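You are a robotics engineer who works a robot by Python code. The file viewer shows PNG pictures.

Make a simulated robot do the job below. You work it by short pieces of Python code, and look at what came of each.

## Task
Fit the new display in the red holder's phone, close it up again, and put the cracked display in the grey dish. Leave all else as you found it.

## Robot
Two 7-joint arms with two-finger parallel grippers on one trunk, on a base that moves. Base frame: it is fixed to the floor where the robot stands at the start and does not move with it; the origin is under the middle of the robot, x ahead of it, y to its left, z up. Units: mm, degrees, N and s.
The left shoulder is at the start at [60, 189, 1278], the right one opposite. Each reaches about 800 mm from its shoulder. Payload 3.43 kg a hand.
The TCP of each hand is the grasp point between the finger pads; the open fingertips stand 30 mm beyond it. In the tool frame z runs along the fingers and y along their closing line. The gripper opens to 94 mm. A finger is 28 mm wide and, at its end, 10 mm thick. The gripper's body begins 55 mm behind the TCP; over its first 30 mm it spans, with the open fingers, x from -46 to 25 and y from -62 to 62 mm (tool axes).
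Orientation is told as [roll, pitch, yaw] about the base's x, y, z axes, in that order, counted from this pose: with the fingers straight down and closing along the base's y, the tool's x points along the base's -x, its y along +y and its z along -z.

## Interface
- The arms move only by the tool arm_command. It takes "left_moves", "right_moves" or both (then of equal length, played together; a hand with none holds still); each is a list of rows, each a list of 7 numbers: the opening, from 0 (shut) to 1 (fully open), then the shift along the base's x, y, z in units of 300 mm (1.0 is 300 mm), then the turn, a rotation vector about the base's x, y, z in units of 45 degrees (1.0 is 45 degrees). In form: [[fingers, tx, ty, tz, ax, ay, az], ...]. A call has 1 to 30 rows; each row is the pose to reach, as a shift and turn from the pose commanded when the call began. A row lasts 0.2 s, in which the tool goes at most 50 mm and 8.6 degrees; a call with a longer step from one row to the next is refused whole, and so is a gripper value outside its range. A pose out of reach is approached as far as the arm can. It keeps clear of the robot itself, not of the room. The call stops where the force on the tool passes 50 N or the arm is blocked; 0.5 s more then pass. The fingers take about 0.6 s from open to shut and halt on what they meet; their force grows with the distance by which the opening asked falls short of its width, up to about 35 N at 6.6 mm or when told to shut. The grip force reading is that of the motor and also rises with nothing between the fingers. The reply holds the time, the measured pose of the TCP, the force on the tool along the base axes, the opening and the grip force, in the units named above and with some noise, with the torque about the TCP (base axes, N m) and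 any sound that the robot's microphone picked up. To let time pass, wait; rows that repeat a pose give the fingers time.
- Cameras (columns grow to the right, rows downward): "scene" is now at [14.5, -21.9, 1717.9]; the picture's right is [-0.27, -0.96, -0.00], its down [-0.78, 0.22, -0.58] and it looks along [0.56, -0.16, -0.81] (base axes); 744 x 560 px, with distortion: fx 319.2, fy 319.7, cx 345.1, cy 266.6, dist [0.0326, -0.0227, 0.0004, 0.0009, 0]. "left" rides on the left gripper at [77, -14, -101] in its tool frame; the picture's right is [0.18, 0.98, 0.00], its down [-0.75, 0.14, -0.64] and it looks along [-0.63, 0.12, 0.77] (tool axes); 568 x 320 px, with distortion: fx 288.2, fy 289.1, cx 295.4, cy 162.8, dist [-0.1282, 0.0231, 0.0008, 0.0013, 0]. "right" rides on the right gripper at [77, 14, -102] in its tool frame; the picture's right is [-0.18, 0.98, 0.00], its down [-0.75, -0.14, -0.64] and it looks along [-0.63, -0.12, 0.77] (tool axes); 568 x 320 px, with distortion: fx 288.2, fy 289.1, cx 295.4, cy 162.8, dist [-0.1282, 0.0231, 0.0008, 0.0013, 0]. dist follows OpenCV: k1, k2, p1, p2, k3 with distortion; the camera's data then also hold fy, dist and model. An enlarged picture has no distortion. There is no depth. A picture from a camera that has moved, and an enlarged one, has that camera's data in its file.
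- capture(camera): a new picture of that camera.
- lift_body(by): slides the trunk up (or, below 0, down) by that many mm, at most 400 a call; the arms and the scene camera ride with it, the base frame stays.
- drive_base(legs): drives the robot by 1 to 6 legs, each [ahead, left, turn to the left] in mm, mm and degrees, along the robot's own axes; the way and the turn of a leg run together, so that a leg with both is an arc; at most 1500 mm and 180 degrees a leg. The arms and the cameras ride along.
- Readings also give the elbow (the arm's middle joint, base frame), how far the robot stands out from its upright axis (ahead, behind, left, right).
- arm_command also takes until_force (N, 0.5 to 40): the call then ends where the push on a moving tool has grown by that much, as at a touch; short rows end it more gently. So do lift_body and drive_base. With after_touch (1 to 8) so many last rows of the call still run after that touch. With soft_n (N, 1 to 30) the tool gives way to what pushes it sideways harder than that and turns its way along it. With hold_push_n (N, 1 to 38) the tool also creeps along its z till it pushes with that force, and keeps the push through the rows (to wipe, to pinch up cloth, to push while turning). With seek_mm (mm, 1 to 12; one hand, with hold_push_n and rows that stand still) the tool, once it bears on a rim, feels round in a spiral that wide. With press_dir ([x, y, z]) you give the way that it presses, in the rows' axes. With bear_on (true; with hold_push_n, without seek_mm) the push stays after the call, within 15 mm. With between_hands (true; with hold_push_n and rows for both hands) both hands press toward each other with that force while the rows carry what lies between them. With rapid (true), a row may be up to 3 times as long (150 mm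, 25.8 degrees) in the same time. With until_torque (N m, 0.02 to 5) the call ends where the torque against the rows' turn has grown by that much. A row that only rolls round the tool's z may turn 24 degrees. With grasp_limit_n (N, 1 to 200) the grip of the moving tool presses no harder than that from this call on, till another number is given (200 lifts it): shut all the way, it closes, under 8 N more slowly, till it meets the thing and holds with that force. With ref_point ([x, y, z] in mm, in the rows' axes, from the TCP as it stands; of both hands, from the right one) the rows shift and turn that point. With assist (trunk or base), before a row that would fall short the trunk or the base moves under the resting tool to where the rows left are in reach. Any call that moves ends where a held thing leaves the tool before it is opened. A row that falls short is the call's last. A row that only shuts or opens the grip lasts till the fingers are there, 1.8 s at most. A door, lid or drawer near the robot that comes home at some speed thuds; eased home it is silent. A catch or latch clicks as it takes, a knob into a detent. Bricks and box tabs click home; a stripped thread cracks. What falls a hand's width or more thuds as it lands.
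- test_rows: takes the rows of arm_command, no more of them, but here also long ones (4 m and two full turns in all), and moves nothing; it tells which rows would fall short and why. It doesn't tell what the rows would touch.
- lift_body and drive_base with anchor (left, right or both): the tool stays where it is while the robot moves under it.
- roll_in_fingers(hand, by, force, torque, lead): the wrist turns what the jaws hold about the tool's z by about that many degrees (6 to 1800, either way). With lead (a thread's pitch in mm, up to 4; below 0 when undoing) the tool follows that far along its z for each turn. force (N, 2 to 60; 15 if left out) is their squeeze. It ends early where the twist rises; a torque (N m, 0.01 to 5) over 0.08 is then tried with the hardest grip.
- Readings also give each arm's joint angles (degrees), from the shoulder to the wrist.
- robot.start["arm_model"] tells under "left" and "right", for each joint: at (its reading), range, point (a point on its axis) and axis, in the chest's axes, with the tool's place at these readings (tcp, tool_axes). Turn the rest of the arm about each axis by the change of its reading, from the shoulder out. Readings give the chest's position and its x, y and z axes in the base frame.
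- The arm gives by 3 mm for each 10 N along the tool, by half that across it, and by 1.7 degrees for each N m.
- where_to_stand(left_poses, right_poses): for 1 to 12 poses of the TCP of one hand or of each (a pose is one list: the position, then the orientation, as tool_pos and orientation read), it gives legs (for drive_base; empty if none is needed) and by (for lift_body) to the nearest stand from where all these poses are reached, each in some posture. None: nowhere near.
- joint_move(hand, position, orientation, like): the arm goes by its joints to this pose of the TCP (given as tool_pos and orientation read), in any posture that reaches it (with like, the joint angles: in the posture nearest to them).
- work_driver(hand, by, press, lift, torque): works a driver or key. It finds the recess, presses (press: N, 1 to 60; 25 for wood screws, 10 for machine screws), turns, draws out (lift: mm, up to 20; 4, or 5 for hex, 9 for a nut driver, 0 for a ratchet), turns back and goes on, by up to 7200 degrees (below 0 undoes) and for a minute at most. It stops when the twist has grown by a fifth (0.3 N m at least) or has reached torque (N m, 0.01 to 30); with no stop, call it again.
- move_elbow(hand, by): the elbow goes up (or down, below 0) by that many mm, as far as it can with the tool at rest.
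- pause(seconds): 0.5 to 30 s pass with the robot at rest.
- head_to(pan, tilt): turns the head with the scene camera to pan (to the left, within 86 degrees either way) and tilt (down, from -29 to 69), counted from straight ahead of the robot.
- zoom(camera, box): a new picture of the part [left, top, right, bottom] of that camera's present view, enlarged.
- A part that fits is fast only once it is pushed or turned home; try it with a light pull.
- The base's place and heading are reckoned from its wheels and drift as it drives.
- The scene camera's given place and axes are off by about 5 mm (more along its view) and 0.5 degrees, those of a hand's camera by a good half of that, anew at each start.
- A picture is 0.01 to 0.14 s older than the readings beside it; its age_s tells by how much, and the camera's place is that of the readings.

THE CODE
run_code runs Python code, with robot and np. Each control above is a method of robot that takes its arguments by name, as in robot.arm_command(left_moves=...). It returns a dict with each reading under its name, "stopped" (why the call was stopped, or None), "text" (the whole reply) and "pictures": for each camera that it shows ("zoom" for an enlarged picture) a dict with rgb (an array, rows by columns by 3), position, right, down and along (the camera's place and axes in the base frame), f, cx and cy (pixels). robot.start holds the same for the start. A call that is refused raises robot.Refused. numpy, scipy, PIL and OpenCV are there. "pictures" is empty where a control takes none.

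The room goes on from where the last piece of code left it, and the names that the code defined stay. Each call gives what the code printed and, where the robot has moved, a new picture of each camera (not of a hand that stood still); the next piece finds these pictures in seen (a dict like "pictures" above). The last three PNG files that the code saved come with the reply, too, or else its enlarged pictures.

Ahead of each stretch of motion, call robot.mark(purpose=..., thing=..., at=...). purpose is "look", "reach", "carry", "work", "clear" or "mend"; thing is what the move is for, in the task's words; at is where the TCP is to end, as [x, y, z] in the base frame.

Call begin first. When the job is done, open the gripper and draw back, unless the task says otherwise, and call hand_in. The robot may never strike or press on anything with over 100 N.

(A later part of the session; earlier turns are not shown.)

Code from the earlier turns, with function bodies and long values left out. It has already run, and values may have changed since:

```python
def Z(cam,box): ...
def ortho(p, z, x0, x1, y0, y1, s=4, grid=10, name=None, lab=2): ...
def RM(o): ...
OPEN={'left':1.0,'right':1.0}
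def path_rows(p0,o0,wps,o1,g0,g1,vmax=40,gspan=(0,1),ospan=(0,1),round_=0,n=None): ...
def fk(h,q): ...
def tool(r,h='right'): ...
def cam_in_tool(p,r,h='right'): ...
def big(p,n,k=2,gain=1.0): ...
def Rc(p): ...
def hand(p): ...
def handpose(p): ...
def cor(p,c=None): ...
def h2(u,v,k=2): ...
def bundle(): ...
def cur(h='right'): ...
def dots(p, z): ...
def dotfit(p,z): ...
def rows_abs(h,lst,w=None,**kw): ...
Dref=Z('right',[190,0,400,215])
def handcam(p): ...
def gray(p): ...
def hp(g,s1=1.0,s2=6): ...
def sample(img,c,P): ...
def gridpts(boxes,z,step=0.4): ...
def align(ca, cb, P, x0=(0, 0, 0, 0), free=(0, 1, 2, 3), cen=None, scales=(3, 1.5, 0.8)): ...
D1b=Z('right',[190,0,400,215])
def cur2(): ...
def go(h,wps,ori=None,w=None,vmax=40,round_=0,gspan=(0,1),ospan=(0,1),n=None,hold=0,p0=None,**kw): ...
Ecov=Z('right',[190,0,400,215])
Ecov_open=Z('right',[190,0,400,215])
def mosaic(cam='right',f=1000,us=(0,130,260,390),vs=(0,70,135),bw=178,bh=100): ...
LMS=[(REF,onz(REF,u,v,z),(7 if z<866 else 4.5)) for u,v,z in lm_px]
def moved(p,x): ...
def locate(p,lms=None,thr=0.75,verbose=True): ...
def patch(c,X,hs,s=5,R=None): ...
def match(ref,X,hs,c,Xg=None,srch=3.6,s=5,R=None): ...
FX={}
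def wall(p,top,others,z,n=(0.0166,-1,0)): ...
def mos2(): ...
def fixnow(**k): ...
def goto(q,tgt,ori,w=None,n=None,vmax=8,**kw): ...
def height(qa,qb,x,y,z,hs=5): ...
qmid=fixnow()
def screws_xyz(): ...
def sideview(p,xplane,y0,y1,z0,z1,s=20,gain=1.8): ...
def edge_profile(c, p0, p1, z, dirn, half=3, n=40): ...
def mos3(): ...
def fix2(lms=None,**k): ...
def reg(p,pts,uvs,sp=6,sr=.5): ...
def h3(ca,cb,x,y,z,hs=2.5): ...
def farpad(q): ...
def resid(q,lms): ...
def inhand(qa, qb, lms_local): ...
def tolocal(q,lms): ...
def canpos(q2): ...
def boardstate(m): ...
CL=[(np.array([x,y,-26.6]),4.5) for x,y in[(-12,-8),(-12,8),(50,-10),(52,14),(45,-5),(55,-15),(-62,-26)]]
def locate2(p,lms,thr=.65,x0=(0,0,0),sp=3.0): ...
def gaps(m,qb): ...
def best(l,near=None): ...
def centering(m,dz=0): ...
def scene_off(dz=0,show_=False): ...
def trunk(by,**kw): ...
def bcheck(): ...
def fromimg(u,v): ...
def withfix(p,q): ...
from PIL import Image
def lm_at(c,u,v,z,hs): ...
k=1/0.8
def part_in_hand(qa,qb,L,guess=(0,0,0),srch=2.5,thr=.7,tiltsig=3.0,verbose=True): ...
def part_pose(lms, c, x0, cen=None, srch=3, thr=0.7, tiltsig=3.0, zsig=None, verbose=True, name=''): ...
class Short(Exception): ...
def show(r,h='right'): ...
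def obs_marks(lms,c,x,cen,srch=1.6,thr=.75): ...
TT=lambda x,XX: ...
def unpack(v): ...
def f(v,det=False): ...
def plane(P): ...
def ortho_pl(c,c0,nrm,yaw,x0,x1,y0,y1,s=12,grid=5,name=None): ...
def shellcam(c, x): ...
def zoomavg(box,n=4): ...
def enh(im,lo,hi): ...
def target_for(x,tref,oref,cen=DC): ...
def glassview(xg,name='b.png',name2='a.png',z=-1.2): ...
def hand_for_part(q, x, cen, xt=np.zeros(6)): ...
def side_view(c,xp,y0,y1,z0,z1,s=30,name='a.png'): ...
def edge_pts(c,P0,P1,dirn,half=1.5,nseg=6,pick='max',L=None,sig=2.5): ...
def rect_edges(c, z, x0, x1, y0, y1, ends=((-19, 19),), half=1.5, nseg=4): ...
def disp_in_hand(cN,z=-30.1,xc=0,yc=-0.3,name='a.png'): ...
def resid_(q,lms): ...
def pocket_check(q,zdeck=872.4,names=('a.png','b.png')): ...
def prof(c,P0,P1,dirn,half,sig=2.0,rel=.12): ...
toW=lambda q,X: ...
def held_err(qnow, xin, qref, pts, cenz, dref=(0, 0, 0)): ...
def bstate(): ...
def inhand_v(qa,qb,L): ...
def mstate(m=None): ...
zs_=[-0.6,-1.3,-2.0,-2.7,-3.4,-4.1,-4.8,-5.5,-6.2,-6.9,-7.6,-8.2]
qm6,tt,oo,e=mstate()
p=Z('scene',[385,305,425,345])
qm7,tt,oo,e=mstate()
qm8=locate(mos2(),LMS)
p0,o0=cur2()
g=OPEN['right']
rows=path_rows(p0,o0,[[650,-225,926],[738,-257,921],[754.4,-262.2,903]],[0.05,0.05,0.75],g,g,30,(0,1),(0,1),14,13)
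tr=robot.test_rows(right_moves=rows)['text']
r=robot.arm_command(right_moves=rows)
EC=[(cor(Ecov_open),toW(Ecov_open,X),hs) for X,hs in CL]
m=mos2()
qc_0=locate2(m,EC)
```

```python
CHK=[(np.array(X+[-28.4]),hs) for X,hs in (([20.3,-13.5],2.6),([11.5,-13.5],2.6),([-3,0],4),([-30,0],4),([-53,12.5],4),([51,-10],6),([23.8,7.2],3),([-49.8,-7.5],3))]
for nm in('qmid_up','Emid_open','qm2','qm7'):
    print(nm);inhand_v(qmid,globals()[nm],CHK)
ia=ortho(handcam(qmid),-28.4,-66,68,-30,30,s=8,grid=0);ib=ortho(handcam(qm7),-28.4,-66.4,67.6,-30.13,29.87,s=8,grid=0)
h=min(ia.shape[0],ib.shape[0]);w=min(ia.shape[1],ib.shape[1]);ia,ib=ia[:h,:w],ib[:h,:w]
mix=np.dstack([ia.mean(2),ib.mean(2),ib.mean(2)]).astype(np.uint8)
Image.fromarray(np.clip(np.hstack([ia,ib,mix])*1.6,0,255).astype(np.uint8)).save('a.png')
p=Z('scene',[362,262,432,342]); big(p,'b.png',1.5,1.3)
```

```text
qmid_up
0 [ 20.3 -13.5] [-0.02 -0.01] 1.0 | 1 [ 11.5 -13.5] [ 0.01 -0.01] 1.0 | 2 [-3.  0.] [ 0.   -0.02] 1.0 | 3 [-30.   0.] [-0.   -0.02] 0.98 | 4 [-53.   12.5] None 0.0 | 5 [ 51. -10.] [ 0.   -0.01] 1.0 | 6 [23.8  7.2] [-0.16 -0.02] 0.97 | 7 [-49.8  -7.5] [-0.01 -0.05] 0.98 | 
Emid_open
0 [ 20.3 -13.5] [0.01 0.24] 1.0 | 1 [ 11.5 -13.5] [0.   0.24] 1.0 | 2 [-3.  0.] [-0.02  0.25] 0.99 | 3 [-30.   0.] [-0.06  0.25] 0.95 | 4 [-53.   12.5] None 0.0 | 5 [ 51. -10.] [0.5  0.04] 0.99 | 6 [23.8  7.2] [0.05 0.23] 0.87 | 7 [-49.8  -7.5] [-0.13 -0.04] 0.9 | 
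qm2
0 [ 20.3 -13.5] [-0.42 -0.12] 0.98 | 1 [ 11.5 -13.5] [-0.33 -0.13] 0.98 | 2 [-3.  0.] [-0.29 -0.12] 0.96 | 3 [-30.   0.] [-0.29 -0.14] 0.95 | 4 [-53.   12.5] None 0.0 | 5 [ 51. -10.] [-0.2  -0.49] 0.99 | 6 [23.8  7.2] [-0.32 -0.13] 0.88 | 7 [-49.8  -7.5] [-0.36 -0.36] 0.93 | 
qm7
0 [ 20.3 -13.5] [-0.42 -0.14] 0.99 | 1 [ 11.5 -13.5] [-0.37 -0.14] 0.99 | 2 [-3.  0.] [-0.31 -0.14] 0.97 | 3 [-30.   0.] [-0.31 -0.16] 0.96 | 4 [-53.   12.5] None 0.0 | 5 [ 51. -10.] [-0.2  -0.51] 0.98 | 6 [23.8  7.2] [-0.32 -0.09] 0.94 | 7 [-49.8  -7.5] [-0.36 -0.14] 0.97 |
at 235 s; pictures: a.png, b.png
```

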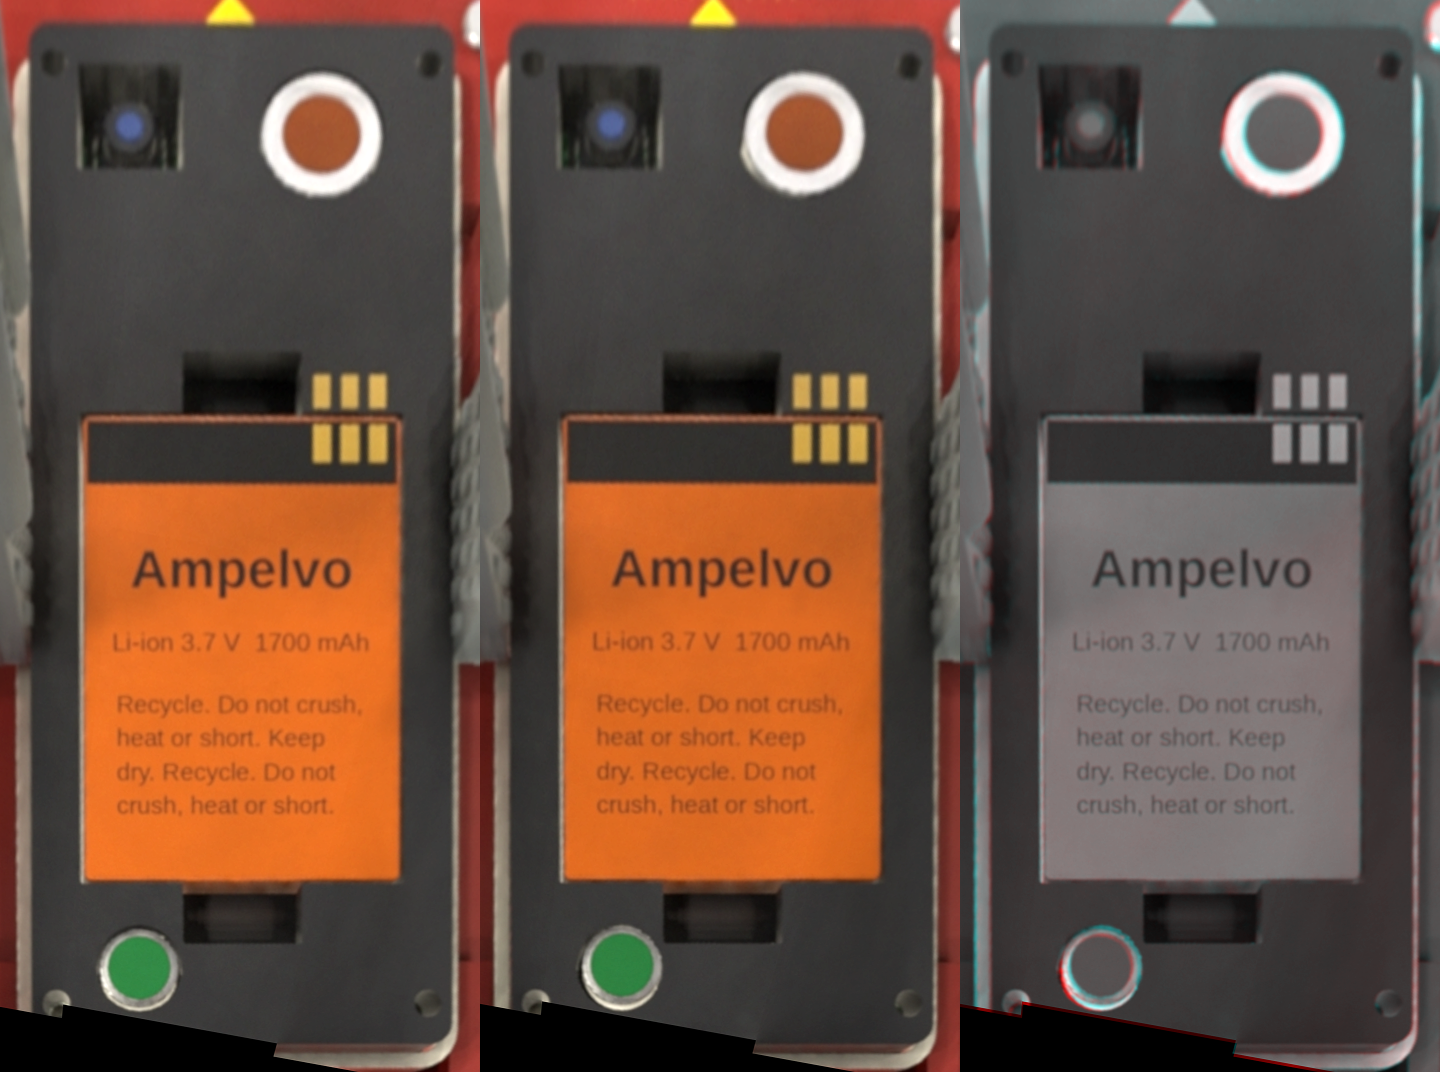

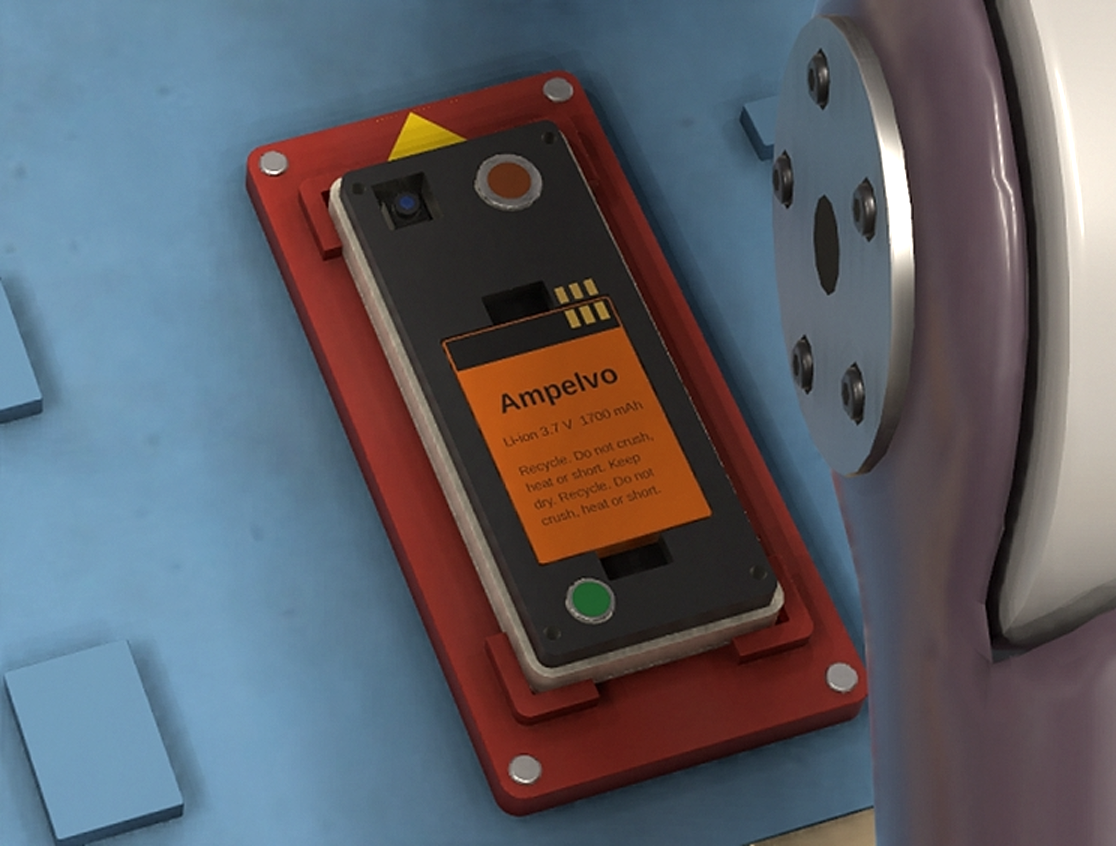

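```python
tC=handpose(Ecov_open)[0]+[-0.3,-0.2,0.25];oC=np.array([0.1,0.0,0.77])
r=goto(qc_0,tC,oC,n=5,until_force=3)
m=mos2();qc_1=locate2(m,EC);print('err',handpose(qc_1)[0]-tC,handpose(qc_1)[1]-oC);xi=inhand(Dref,m,CL)
```

```text
t 236.4 stop None pos [754.0, -261.3, 892.5] ori [0.2, -0.2, 0.8] F [0.0, 0.3, -0.8] T [0.01, 0.02, -0.01] w 61.5 gf 0.3
   j [13.5, 53.0, 0.8, 82.1, 0.2, 44.0, -14.3]
  cam-pose [ 754.75 -260.51  893.7 ] [ 0.16 -0.1   0.75]
fix [ 754.09 -261.49  892.32] [ 0.15 -0.09  0.75] corr [-0.66 -0.98 -1.38 -0.    0.    0.  ] marks [0, 1, 2, 3, 4, 5] rms mm 0.01
err [-0.    0.87  0.63] [ 0.05 -0.09 -0.02]
in hand: shift [-0.01 -1.07 -0.8 ] turn [0.08 0.05 0.04] n 6 rms 0.84
at 236 s; pictures: scene, right, 1436_zoom.png, 1437_zoom.png, 1438_zoom.png
```

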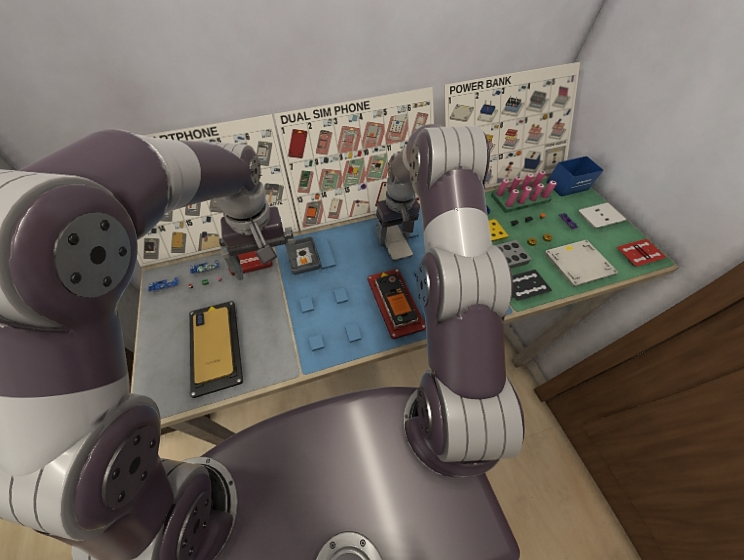

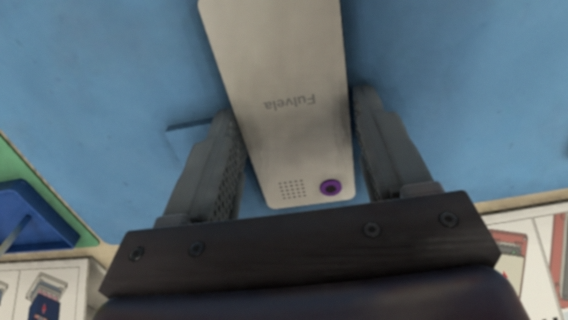

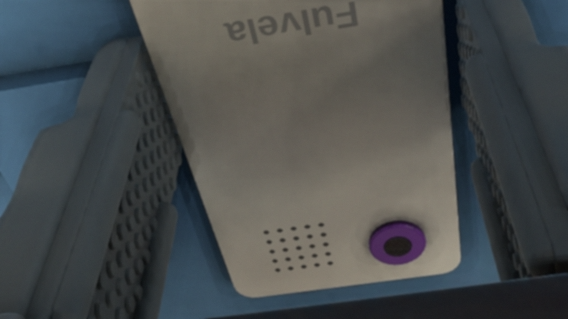

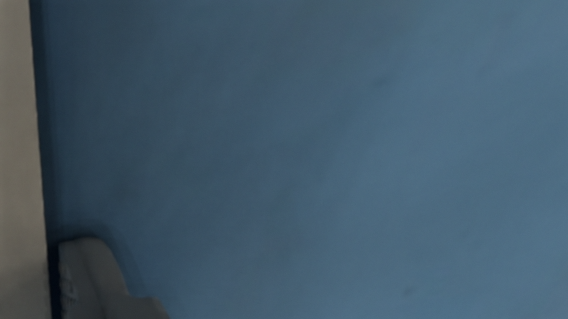

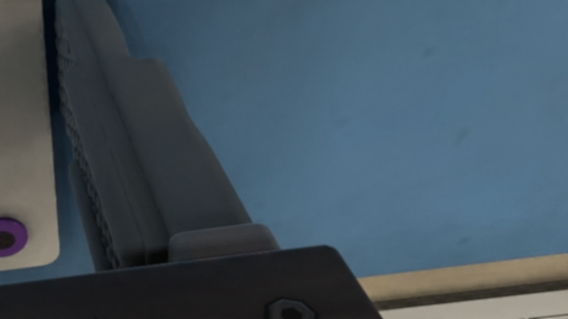

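```python
rows=[[w/94,0,-0.9/300,-0.3/300,0,0,0] for w in (61.5,58,54.3,54.3,54.3)]
r=robot.arm_command(right_moves=rows);OPEN['right']=54.3/94;show(r)
qc_2=mos2();xi=inhand(Dref,qc_2,CL)
assert 56<r['right_grip_width']<59 and r['right_gripper_force']>8
robot.mark(purpose='carry',thing="phone's back cover",at=[571.5,-195,912.3])
p0,o0=cur2();g=OPEN['right']
rows=path_rows(p0,o0,[[p0[0]-3,p0[1]+1,930],[583,-199,931],[570.9,-195.0,924]],[0.15,0.1,1.0],g,g,30,(0,1),(0.1,0.9),14,19)
tr=robot.test_rows(right_moves=rows)['text'];print(tr);assert 'every row' in tr
print(np.round(np.array(rows)[:,1:4]*300+p0,0).tolist())
r=robot.arm_command(right_moves=rows);show(r)
m=mos2();xi=inhand(Dref,m,CL);inhand_v(Dref,m,CL);inhand_v(D1b,m,CL);print(D1b['rgb'].shape,Dref['rgb'].shape,Ecov['rgb'].shape)
qc_3=locate(m,LMS);_=locate(FX['Dref'],LMS);_=locate(D1b,LMS);big(qc_3,'a.png',0.8,1.1)
p=Z('scene',[375,285,435,345]); big(p,'b.png',1.5,1.2)
```

```text
t 237.9 stop None pos [755.1, -262.7, 893.1] ori [0.4, 0.3, 0.9] F [0.5, 0.1, 0.9] T [-0.01, -0.04, 0.03] w 57.3 gf 14.5
   j [13.7, 53.5, 0.5, 81.3, 0.4, 45.0, -14.8]
in hand: shift [-0.58  0.33 -0.43] turn [ 2.39 -0.28  1.46] n 6 rms 0.81
every row is in reach
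[[755.0, -263.0, 894.0], [754.0, -262.0, 899.0], [754.0, -262.0, 906.0], [753.0, -262.0, 916.0], [748.0, -260.0, 927.0], [735.0, -255.0, 930.0], [719.0, -249.0, 930.0], [703.0, -243.0, 930.0], [685.0, -237.0, 930.0], [668.0, -230.0, 930.0], [650.0, -224.0, 931.0], [634.0, -218.0, 931.0], [618.0, -212.0, 931.0], [604.0, -207.0, 931.0], [592.0, -202.0, 931.0], [583.0, -199.0, 929.0], [576.0, -197.0, 927.0], [572.0, -195.0, 925.0], [571.0, -195.0, 924.0]]
t 242.0 stop None pos [569.9, -194.0, 925.7] ori [-0.1, 0.2, 0.9] F [-0.6, 0.1, -0.7] T [0.01, 0.01, 0.01] w 57.3 gf 14.0
   j [9.0, 19.2, 14.1, 126.0, -0.1, 20.8, -9.5]
in hand: shift [-0.56  0.32 -0.5 ] turn [ 2.29 -0.28  1.44] n 6 rms 0.81
0 [-12.  -8.] [-0.84  0.12] 0.96 | 1 [-12.   8.] [-0.88  0.07] 0.97 | 2 [ 50. -10.] [-0.74  0.09] 0.94 | 3 [52. 14.] [-0.84  0.1 ] 0.91 | 4 [45. -5.] [-0.77  0.08] 0.96 | 5 [ 55. -15.] [-0.74  0.12] 0.94 | 6 [-62. -26.] None 0.0 | 
0 [-12.  -8.] [-0.84  0.13] 0.96 | 1 [-12.   8.] [-0.89  0.07] 0.96 | 2 [ 50. -10.] [-0.74  0.08] 0.95 | 3 [52. 14.] [-0.83  0.08] 0.92 | 4 [45. -5.] [-0.77  0.08] 0.96 | 5 [ 55. -15.] [-0.74  0.11] 0.94 | 6 [-62. -26.] None 0.0 | 
(319, 568, 3) (319, 568, 3) (319, 568, 3)
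fix [ 570.58 -193.94  924.03] [0.05 0.19 0.8 ] corr [ 0.78 -0.17 -0.76  0.02 -0.03 -0.08] marks [2, 3, 4, 6, 7, 8, 9] rms mm 0.02
fix [ 571.75 -195.43  911.5 ] [0.18 0.05 0.71] corr [ 0.47 -0.46 -0.6   0.02 -0.06 -0.03] marks [2, 6, 13] rms mm 0.14
fix [ 573.21 -196.51  922.03] [ 0.18 -0.05  0.49] corr [ 2.23 -2.47 -2.47  0.19 -0.05 -0.3 ] marks [2, 6, 13] rms mm 0.51
at 242 s; pictures: scene, right, a.png, b.png
```

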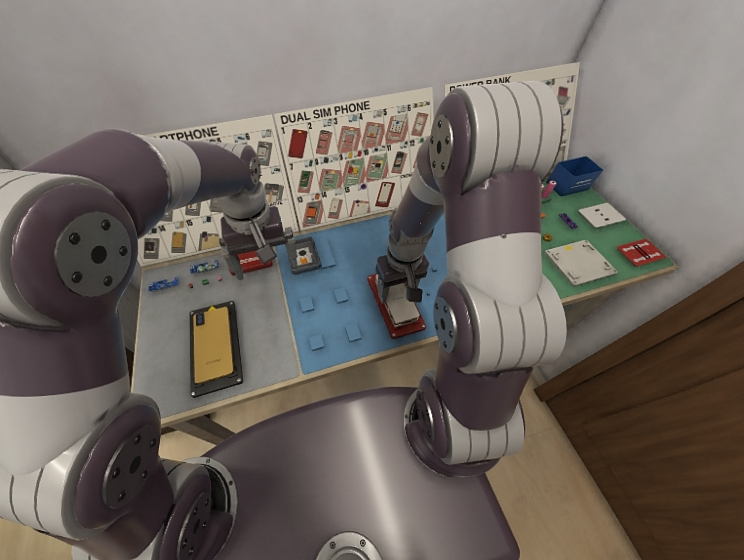

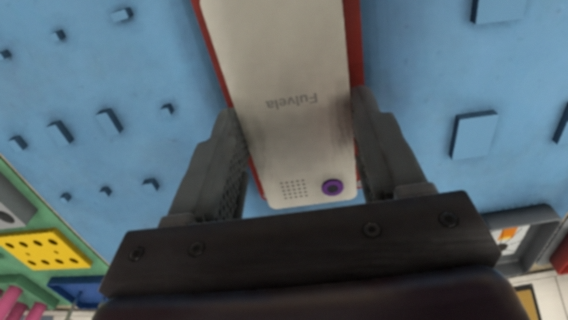

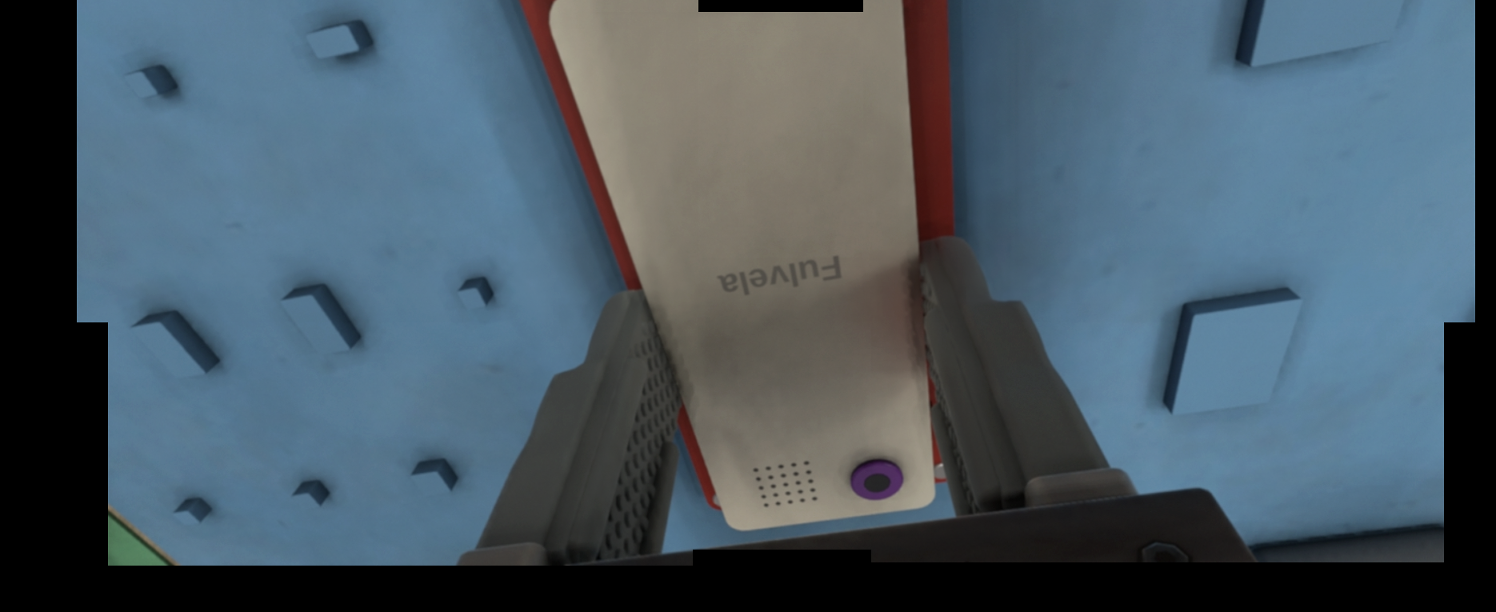

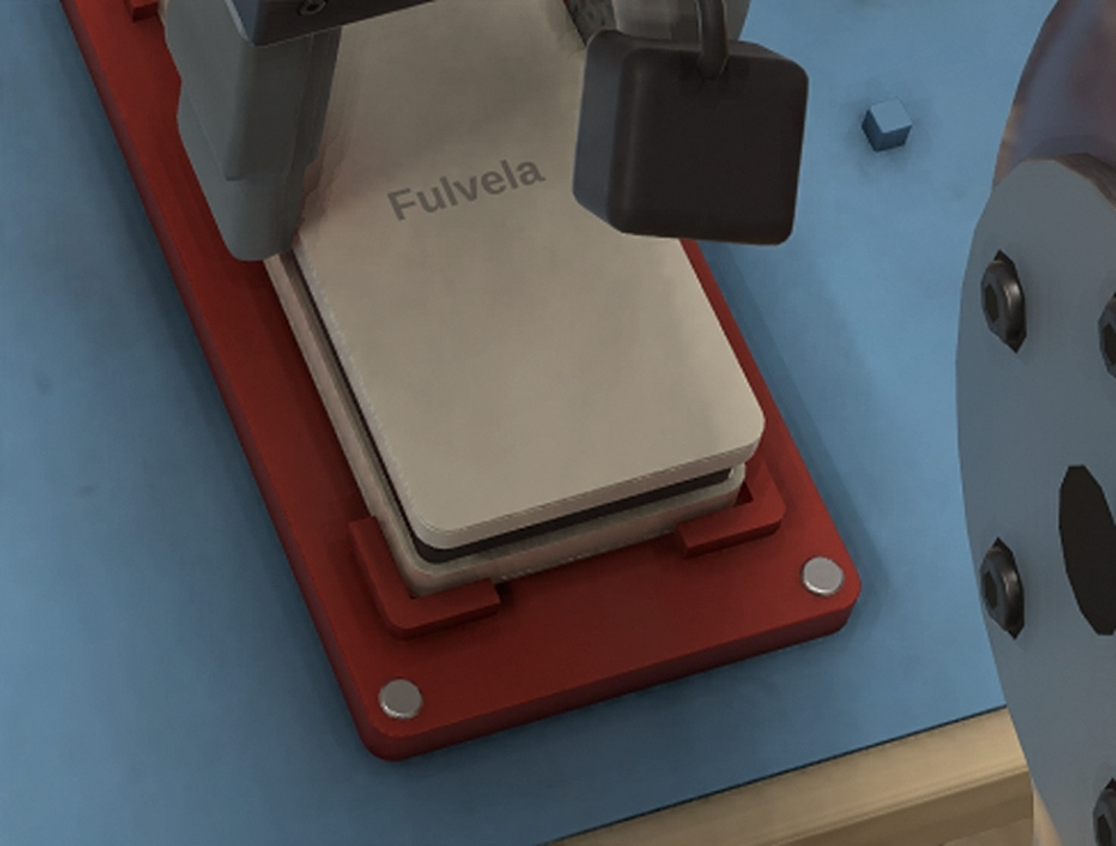

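```python
c8=cor(qm8);c3_=cor(qc_3)
def line_y(c,xs_,ynom,z,half=1.8):
    return [(x_,prof(c,[x_-4,ynom+(x_-568)*0.016,z],[x_+4,ynom+(x_-568)*0.016+0.0,z],[0,1,0],half,sig=3,rel=.3)) for x_ in xs_]
print('frame L',line_y(c8,(520,545,600,620),-168.3,884.2));print('frame R',line_y(c8,(520,545,600,620),-221.4,884.2))
print('frame near',prof(c8,[505.5,-217,884.2],[505.5,-212,884.2],[1,0,0],3,3,.3),'far',prof(c8,[633,-210,884.2],[633,-200,884.2],[1,0,0],3,3,.3),prof(c8,[633,-188,884.2],[633,-178,884.2],[1,0,0],3,3,.3))
print('shell L',line_y(c8,(520,545),-165.8,878.5));print('shell near',prof(c8,[503.5,-217,878.5],[503.5,-212,878.5],[1,0,0],3,3,.3))
zc=handpose(qc_3)[0][2]-26.8
print('cover L',line_y(c3_,(520,545,615,625),-165.2,zc));print('cover R',line_y(c3_,(520,545,615,625),-223.2,zc))
print('cover far',prof(c3_,[636,-210,zc],[636,-200,zc],[1,0,0],3,3,.3),prof(c3_,[636,-188,zc],[636,-178,zc],[1,0,0],3,3,.3))
pz=cor(withfix(zoomavg([170,0,300,50],2),qc_3))
print('cover near',prof(pz,[503,-218,zc],[503,-215,zc],[1,0,0],2,3,.3))
a=ortho(c8,884.2,495,645,-232,-158,s=7,grid=10,lab=1);b=ortho(c3_,zc,495,645,-232,-158,s=7,grid=10,lab=1)
Image.fromarray(np.clip(np.hstack([a*1.5,b*1.2]),0,255).astype(np.uint8)).save('a.png')
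pz['rgb']=pz['rgb'].astype(np.uint8);ortho(pz,zc,495,530,-232,-200,s=20,grid=2,lab=1,name='b.png');
```

```text
frame L [(520, [(-169.37, 3.8), (-167.45, -6.7)]), (545, [(-168.88, 3.5), (-167.02, -4.5)]), (600, [(-167.73, 4.9), (-166.11, -2.9)]), (620, [(-167.29, 5.6), (-165.82, -2.9)])]
frame R [(520, [(-222.86, 5.2), (-222.2, -5.2)]), (545, [(-222.55, 4.6), (-221.74, -4.8)]), (600, [(-221.82, 5.5), (-220.77, -5.3)]), (620, [(-221.59, 5.9), (-220.39, -5.8)])]
frame near [(503.37, 5.5), (504.24, -4.5), (505.44, -2.0)] far [(632.7, 1.5)] [(632.37, 1.7)]
shell L [(520, [(-166.81, -6.9)]), (545, [(-166.32, -5.3)])]
shell near [(504.28, 5.0), (505.03, -3.5), (506.2, -2.0)]
cover L [(520, [(-166.21, -8.2)]), (545, [(-165.72, -6.9)]), (615, [(-164.36, -6.1)]), (625, [(-164.23, -4.4)])]
cover R [(520, [(-223.76, 8.4)]), (545, [(-223.48, 6.8)]), (615, [(-222.66, 5.3)]), (625, [(-222.47, 3.8)])]
cover far [(634.38, -2.9)] [(634.02, -2.5)]
cover near [(501.81, 12.3)]
at 242 s; pictures: a.png, b.png
```

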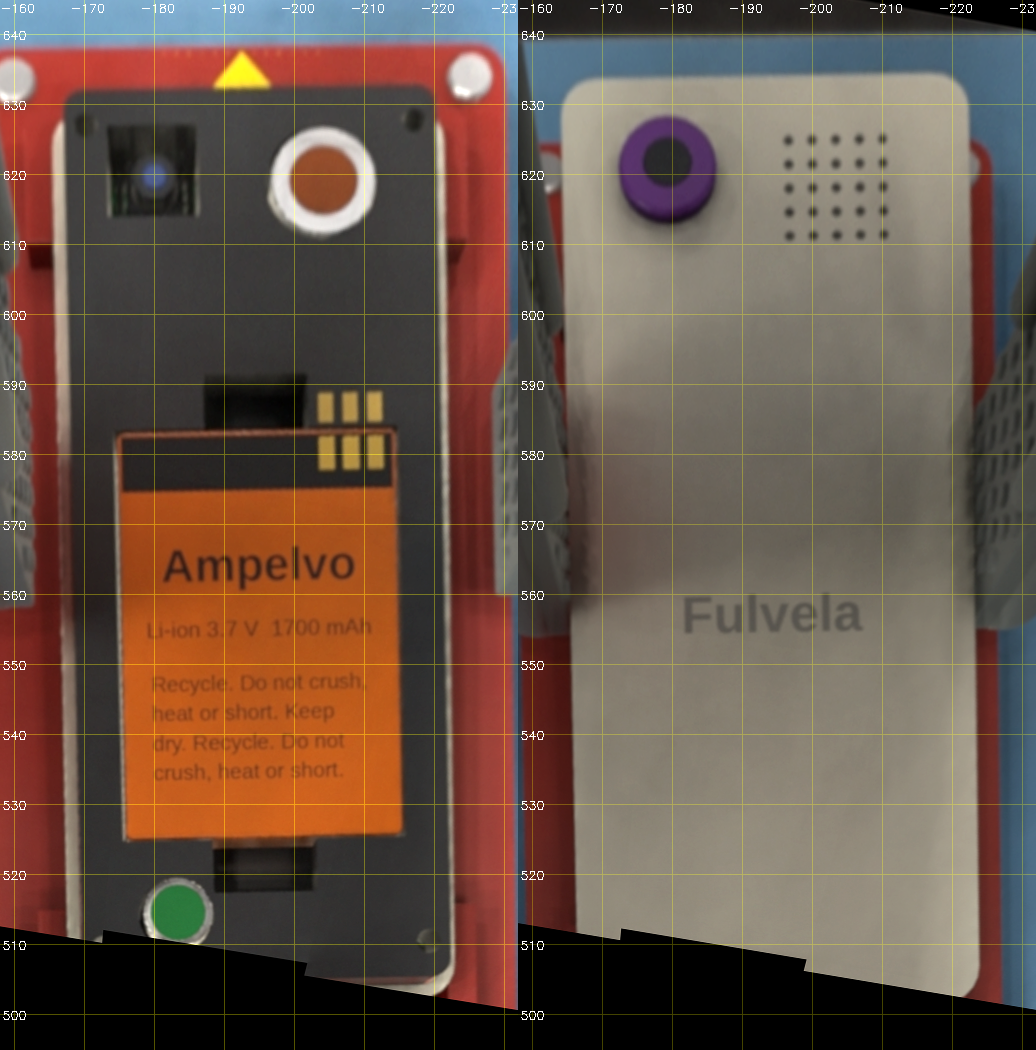

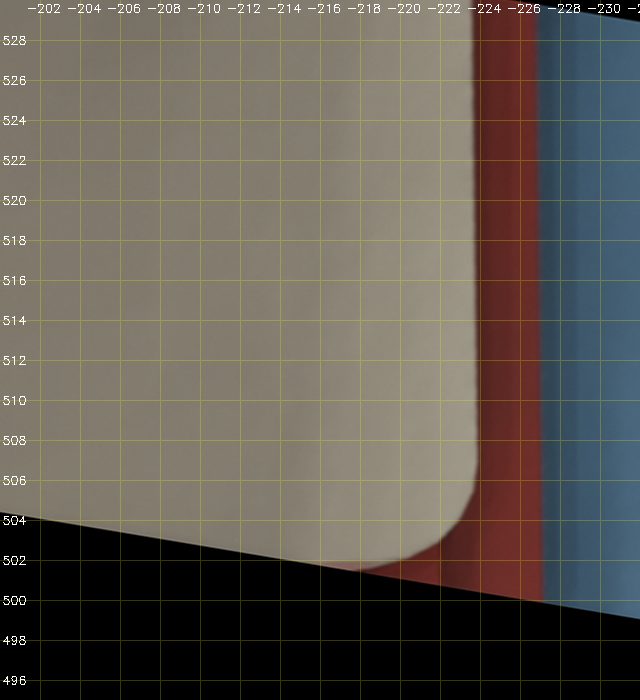

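```python
tV=np.array([571.5,-194.55,912.3]);oV=np.array([0.05,0.19,1.0])
CP=np.array([[63,29,-33.6],[63,-29,-33.6],[-68,29,-33.6],[-68,-29,-33.6]],float)
def cstate():
    m=mos2();inhand_v(qc_3,m,CL[:4]);q=locate(m,LMS);t,o=handpose(q)
    e=RM(o).apply(CP)+t-(RM(oV).apply(CP)+tV);print('corners FL FR NL NR off',e.round(2).tolist());return q,e
r=goto(qc_3,tV+[0,0,7.2],oV,n=4,until_force=3)
qc_4,e=cstate()
p=Z('scene',[385,305,425,345]); big(p,'b.png',1.5,1.2)
```

```text
t 243.1 stop None pos [572.0, -195.8, 920.4] ori [-0.1, 0.2, 0.9] F [1.5, 0.0, -0.8] T [0.03, 0.01, -0.01] w 57.3 gf 15.1
   j [9.2, 19.9, 14.4, 125.6, -0.1, 20.2, -9.7]
  cam-pose [ 571.18 -194.92  920.21] [0.08 0.13 0.92]
0 [-12.  -8.] [-0.  0.] 1.0 | 1 [-12.   8.] [-0.  0.] 1.0 | 2 [ 50. -10.] [0. 0.] 1.0 | 3 [52. 14.] [0. 0.] 1.0 | 
fix [ 571.99 -195.86  918.2 ] [-0.19  0.11  0.86] corr [ 0.81 -0.94 -2.   -0.27 -0.02 -0.06] marks [2, 3, 6, 7, 8, 13] rms mm 0.13
corners FL FR NL NR off [[0.61, -1.6, 5.87], [0.47, -1.61, 6.11], [0.61, -1.28, 5.69], [0.46, -1.28, 5.93]]
at 243 s; pictures: scene, right, b.png
```

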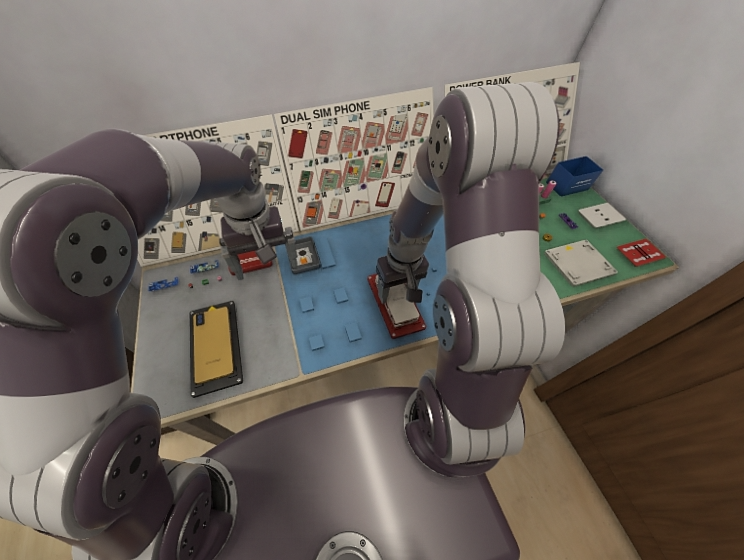

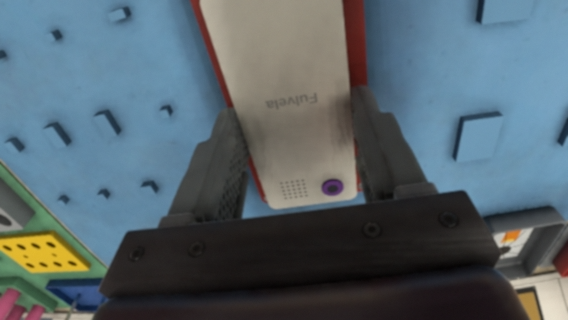

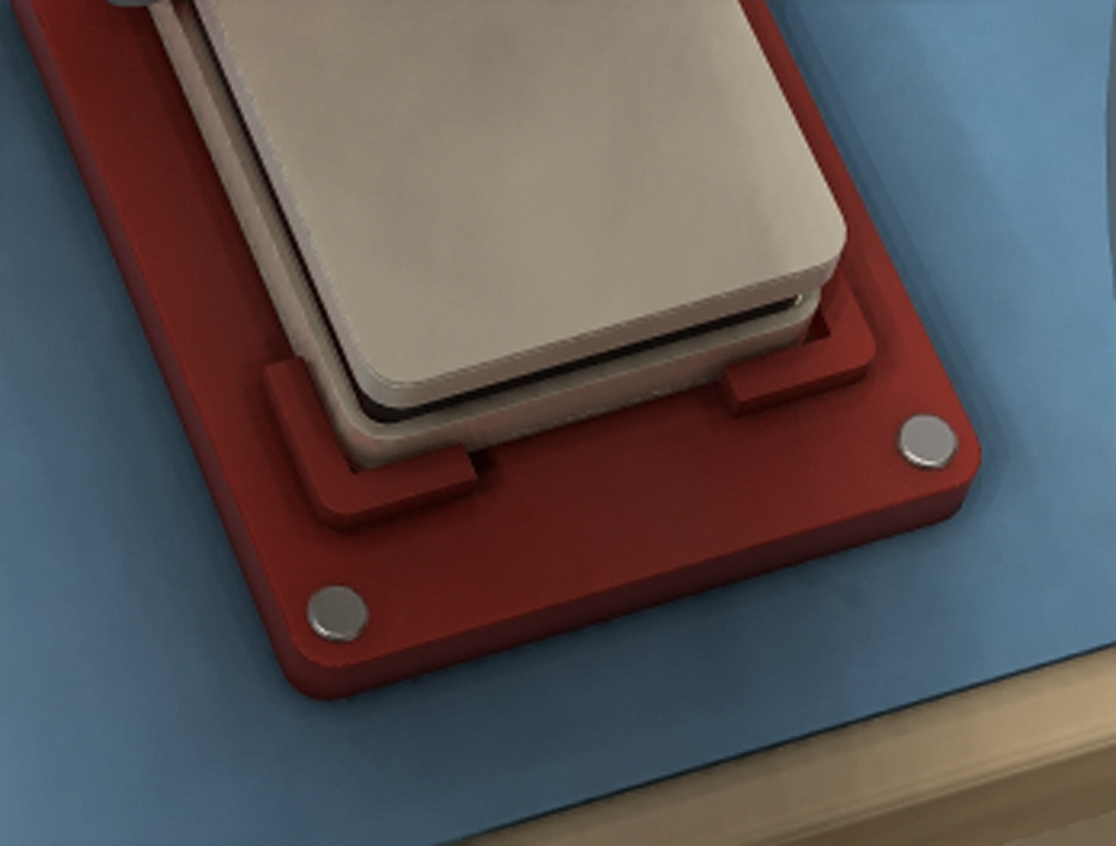

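```python
LEFT=[lm_at(c8,u*k,v*k,864.5,5) for u,v in ((1183,314),(1296,305),(1175,417),(1251,78))]
LV=[LMS[i] for i in (1,2,3,4,6,7,8)]+LEFT
for nm in('qm8','qm7','qc_3','qc_4'):
    print(nm,handpose(globals()[nm]));_=locate(globals()[nm],LV)
def cstate():
    m=mos2();inhand_v(qc_3,m,CL[:4]);q=locate(m,LV);t,o=handpose(q)
    e=RM(o).apply(CP)+t-(RM(oV).apply(CP)+tV);print('corners FL FR NL NR off',e.round(2).tolist());return q,e
qc_4,e=cstate()
```

```text
qm8 (array([ 567.92, -194.43,  924.25]), array([-0.24, -0.25,  1.09]))
fix [ 567.92 -194.45  924.25] [-0.23 -0.25  1.09] corr [-0.   -0.02  0.    0.01  0.    0.  ] marks [0, 1, 2, 3, 4, 5, 6, 7, 8, 9, 10] rms mm 0.02
qm7 (array([ 567.88, -194.5 ,  912.34]), array([-0.14, -0.3 ,  1.17]))
fix [ 567.93 -194.48  912.34] [-0.14 -0.25  1.17] corr [ 0.05  0.02  0.01 -0.    0.05 -0.01] marks [1, 2, 4, 5, 6, 7, 8, 9, 10] rms mm 0.07
qc_3 (array([ 570.58, -193.94,  924.03]), array([0.05, 0.19, 0.8 ]))
fix [ 570.58 -193.98  924.06] [0.07 0.17 0.8 ] corr [-0.   -0.04  0.03  0.03 -0.02 -0.  ] marks [1, 2, 3, 4, 5, 6, 7, 8, 9, 10] rms mm 0.02
qc_4 (array([ 571.99, -195.86,  918.2 ]), array([-0.19,  0.11,  0.86]))
fix [ 571.53 -195.1   920.02] [0.1  0.14 0.79] corr [-0.45  0.75  1.81  0.29  0.03 -0.06] marks [1, 2, 4, 5, 6, 7, 8, 9, 10] rms mm 0.03
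0 [-12.  -8.] [-0.  0.] 1.0 | 1 [-12.   8.] [0.01 0.  ] 1.0 | 2 [ 50. -10.] [0. 0.] 1.0 | 3 [52. 14.] [ 0.   -0.01] 1.0 | 
fix [ 571.57 -195.1   920.03] [0.1  0.17 0.8 ] corr [ 0.39 -0.18 -0.17  0.02  0.04 -0.12] marks [1, 2, 4, 5, 6, 7, 8, 9, 10] rms mm 0.03
corners FL FR NL NR off [[0.18, -0.74, 7.78], [-0.02, -0.74, 7.73], [0.18, -0.28, 7.74], [-0.03, -0.28, 7.69]]
at 243 s; pictures: 1473_zoom.png, 1474_zoom.png, 1475_zoom.png
```

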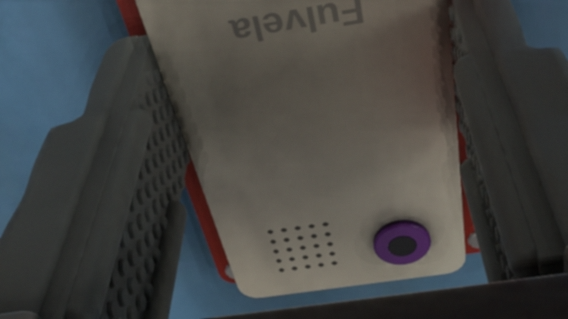

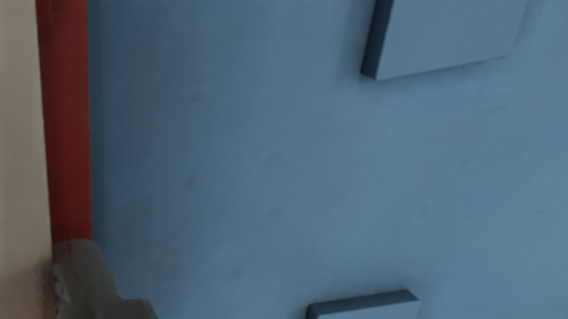

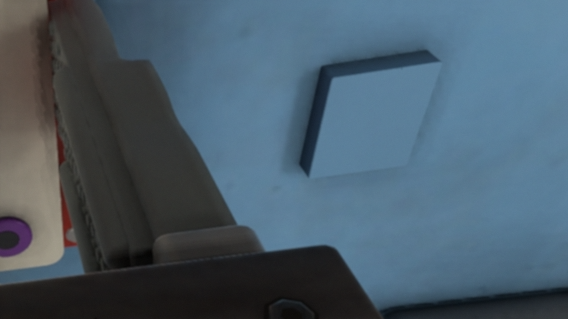

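```python
r=rows_abs('right',[[0,0.25,-0.6,0,0,0.07],[-0.03,0.45,-1.2,0,0,0.13],[-0.03,0.45,-1.3,0,0,0.13]],until_force=3)
qc_5,e=cstate()
```

```text
t 243.8 stop None pos [572.1, -194.1, 919.7] ori [-0.1, 0.2, 0.9] F [-0.2, -0.2, 0.1] T [-0.02, 0.01, -0.03] w 57.3 gf 14.3
   j [9.0, 20.1, 14.5, 125.5, -0.1, 20.0, -9.6]
  cam-pose [ 571.67 -191.99  918.68] [0.09 0.3  0.86]
0 [-12.  -8.] [-0.  0.] 1.0 | 1 [-12.   8.] [-0.  0.] 1.0 | 2 [ 50. -10.] [0. 0.] 1.0 | 3 [52. 14.] [-0.    0.01] 1.0 | 
fix [ 572.13 -194.44  918.95] [0.1  0.24 0.8 ] corr [ 0.46 -2.46  0.27  0.01 -0.06 -0.06] marks [1, 2, 4, 5, 6, 7, 8, 9, 10] rms mm 0.02
corners FL FR NL NR off [[0.71, -0.09, 6.62], [0.5, -0.09, 6.58], [0.7, 0.37, 6.73], [0.49, 0.37, 6.68]]
at 244 s; pictures: scene, 1481_zoom.png, 1482_zoom.png, 1483_zoom.png
```

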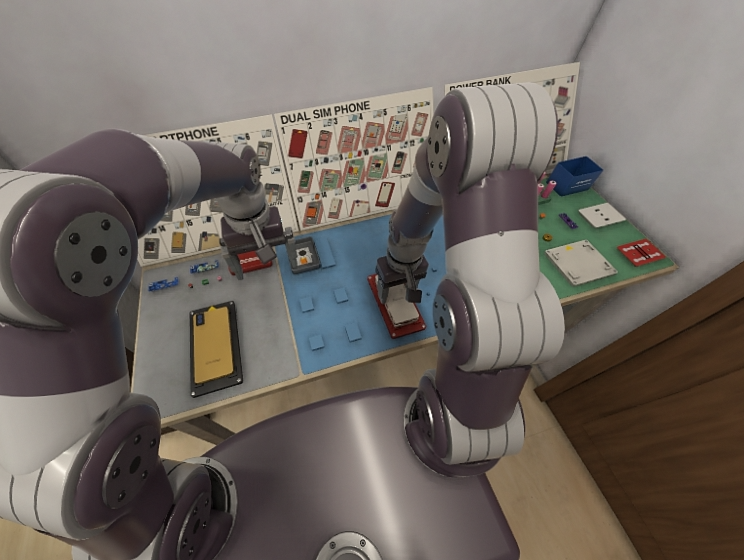

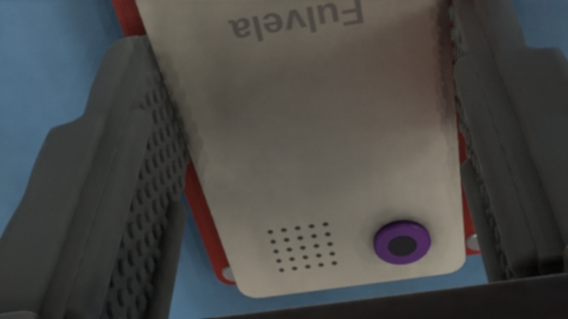

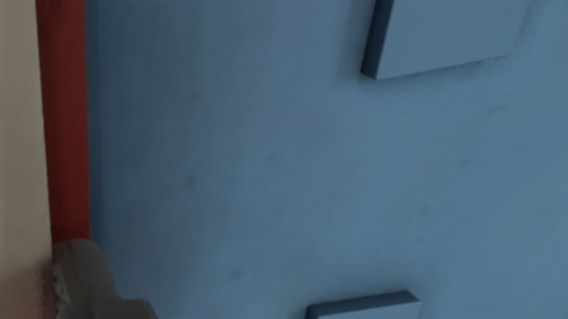

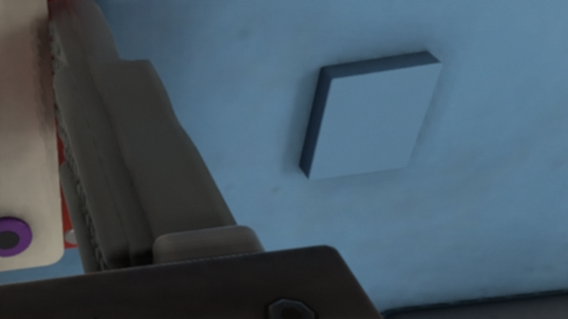

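```python
r=rows_abs('right',[[-0.55,-0.12,-0.1,0,0,0.12],[-0.55,-0.12,-0.4,0,0,0.12],[-0.55,-0.12,-0.9,0,0,0.12],[-0.55,-0.12,-1.5,0,0,0.12],[-0.55,-0.12,-2.1,0,0,0.12],[-0.55,-0.12,-2.8,0,0,0.12]],until_force=3)
qc_6,e=cstate()
p=Z('scene',[385,305,425,345]); big(p,'b.png',1.5,1.2)
```

```text
t 245.3 stop None pos [570.2, -195.8, 916.5] ori [-0.2, -0.3, 1.3] F [-0.3, 0.0, -0.2] T [-0.03, 0.03, 0.05] w 57.3 gf 14.3
   j [9.0, 20.2, 15.0, 125.8, -0.2, 18.7, -10.0]
  cam-pose [ 570.47 -193.84  916.19] [-0.08 -0.2   1.4 ]
0 [-12.  -8.] [-0.  0.] 1.0 | 1 [-12.   8.] [-0.  0.] 1.0 | 2 [ 50. -10.] [0. 0.] 1.0 | 3 [52. 14.] [0.01 0.  ] 1.0 | 
fix [ 571.21 -194.43  915.65] [-0.03 -0.18  1.27] corr [ 0.74 -0.59 -0.53  0.05  0.01 -0.13] marks [1, 2, 4, 5, 6, 7, 8, 9, 10] rms mm 0.05
corners FL FR NL NR off [[-0.21, 0.37, 3.73], [0.06, 0.38, 3.8], [-0.2, -0.25, 2.87], [0.07, -0.24, 2.95]]
at 245 s; pictures: scene, right, b.png
```

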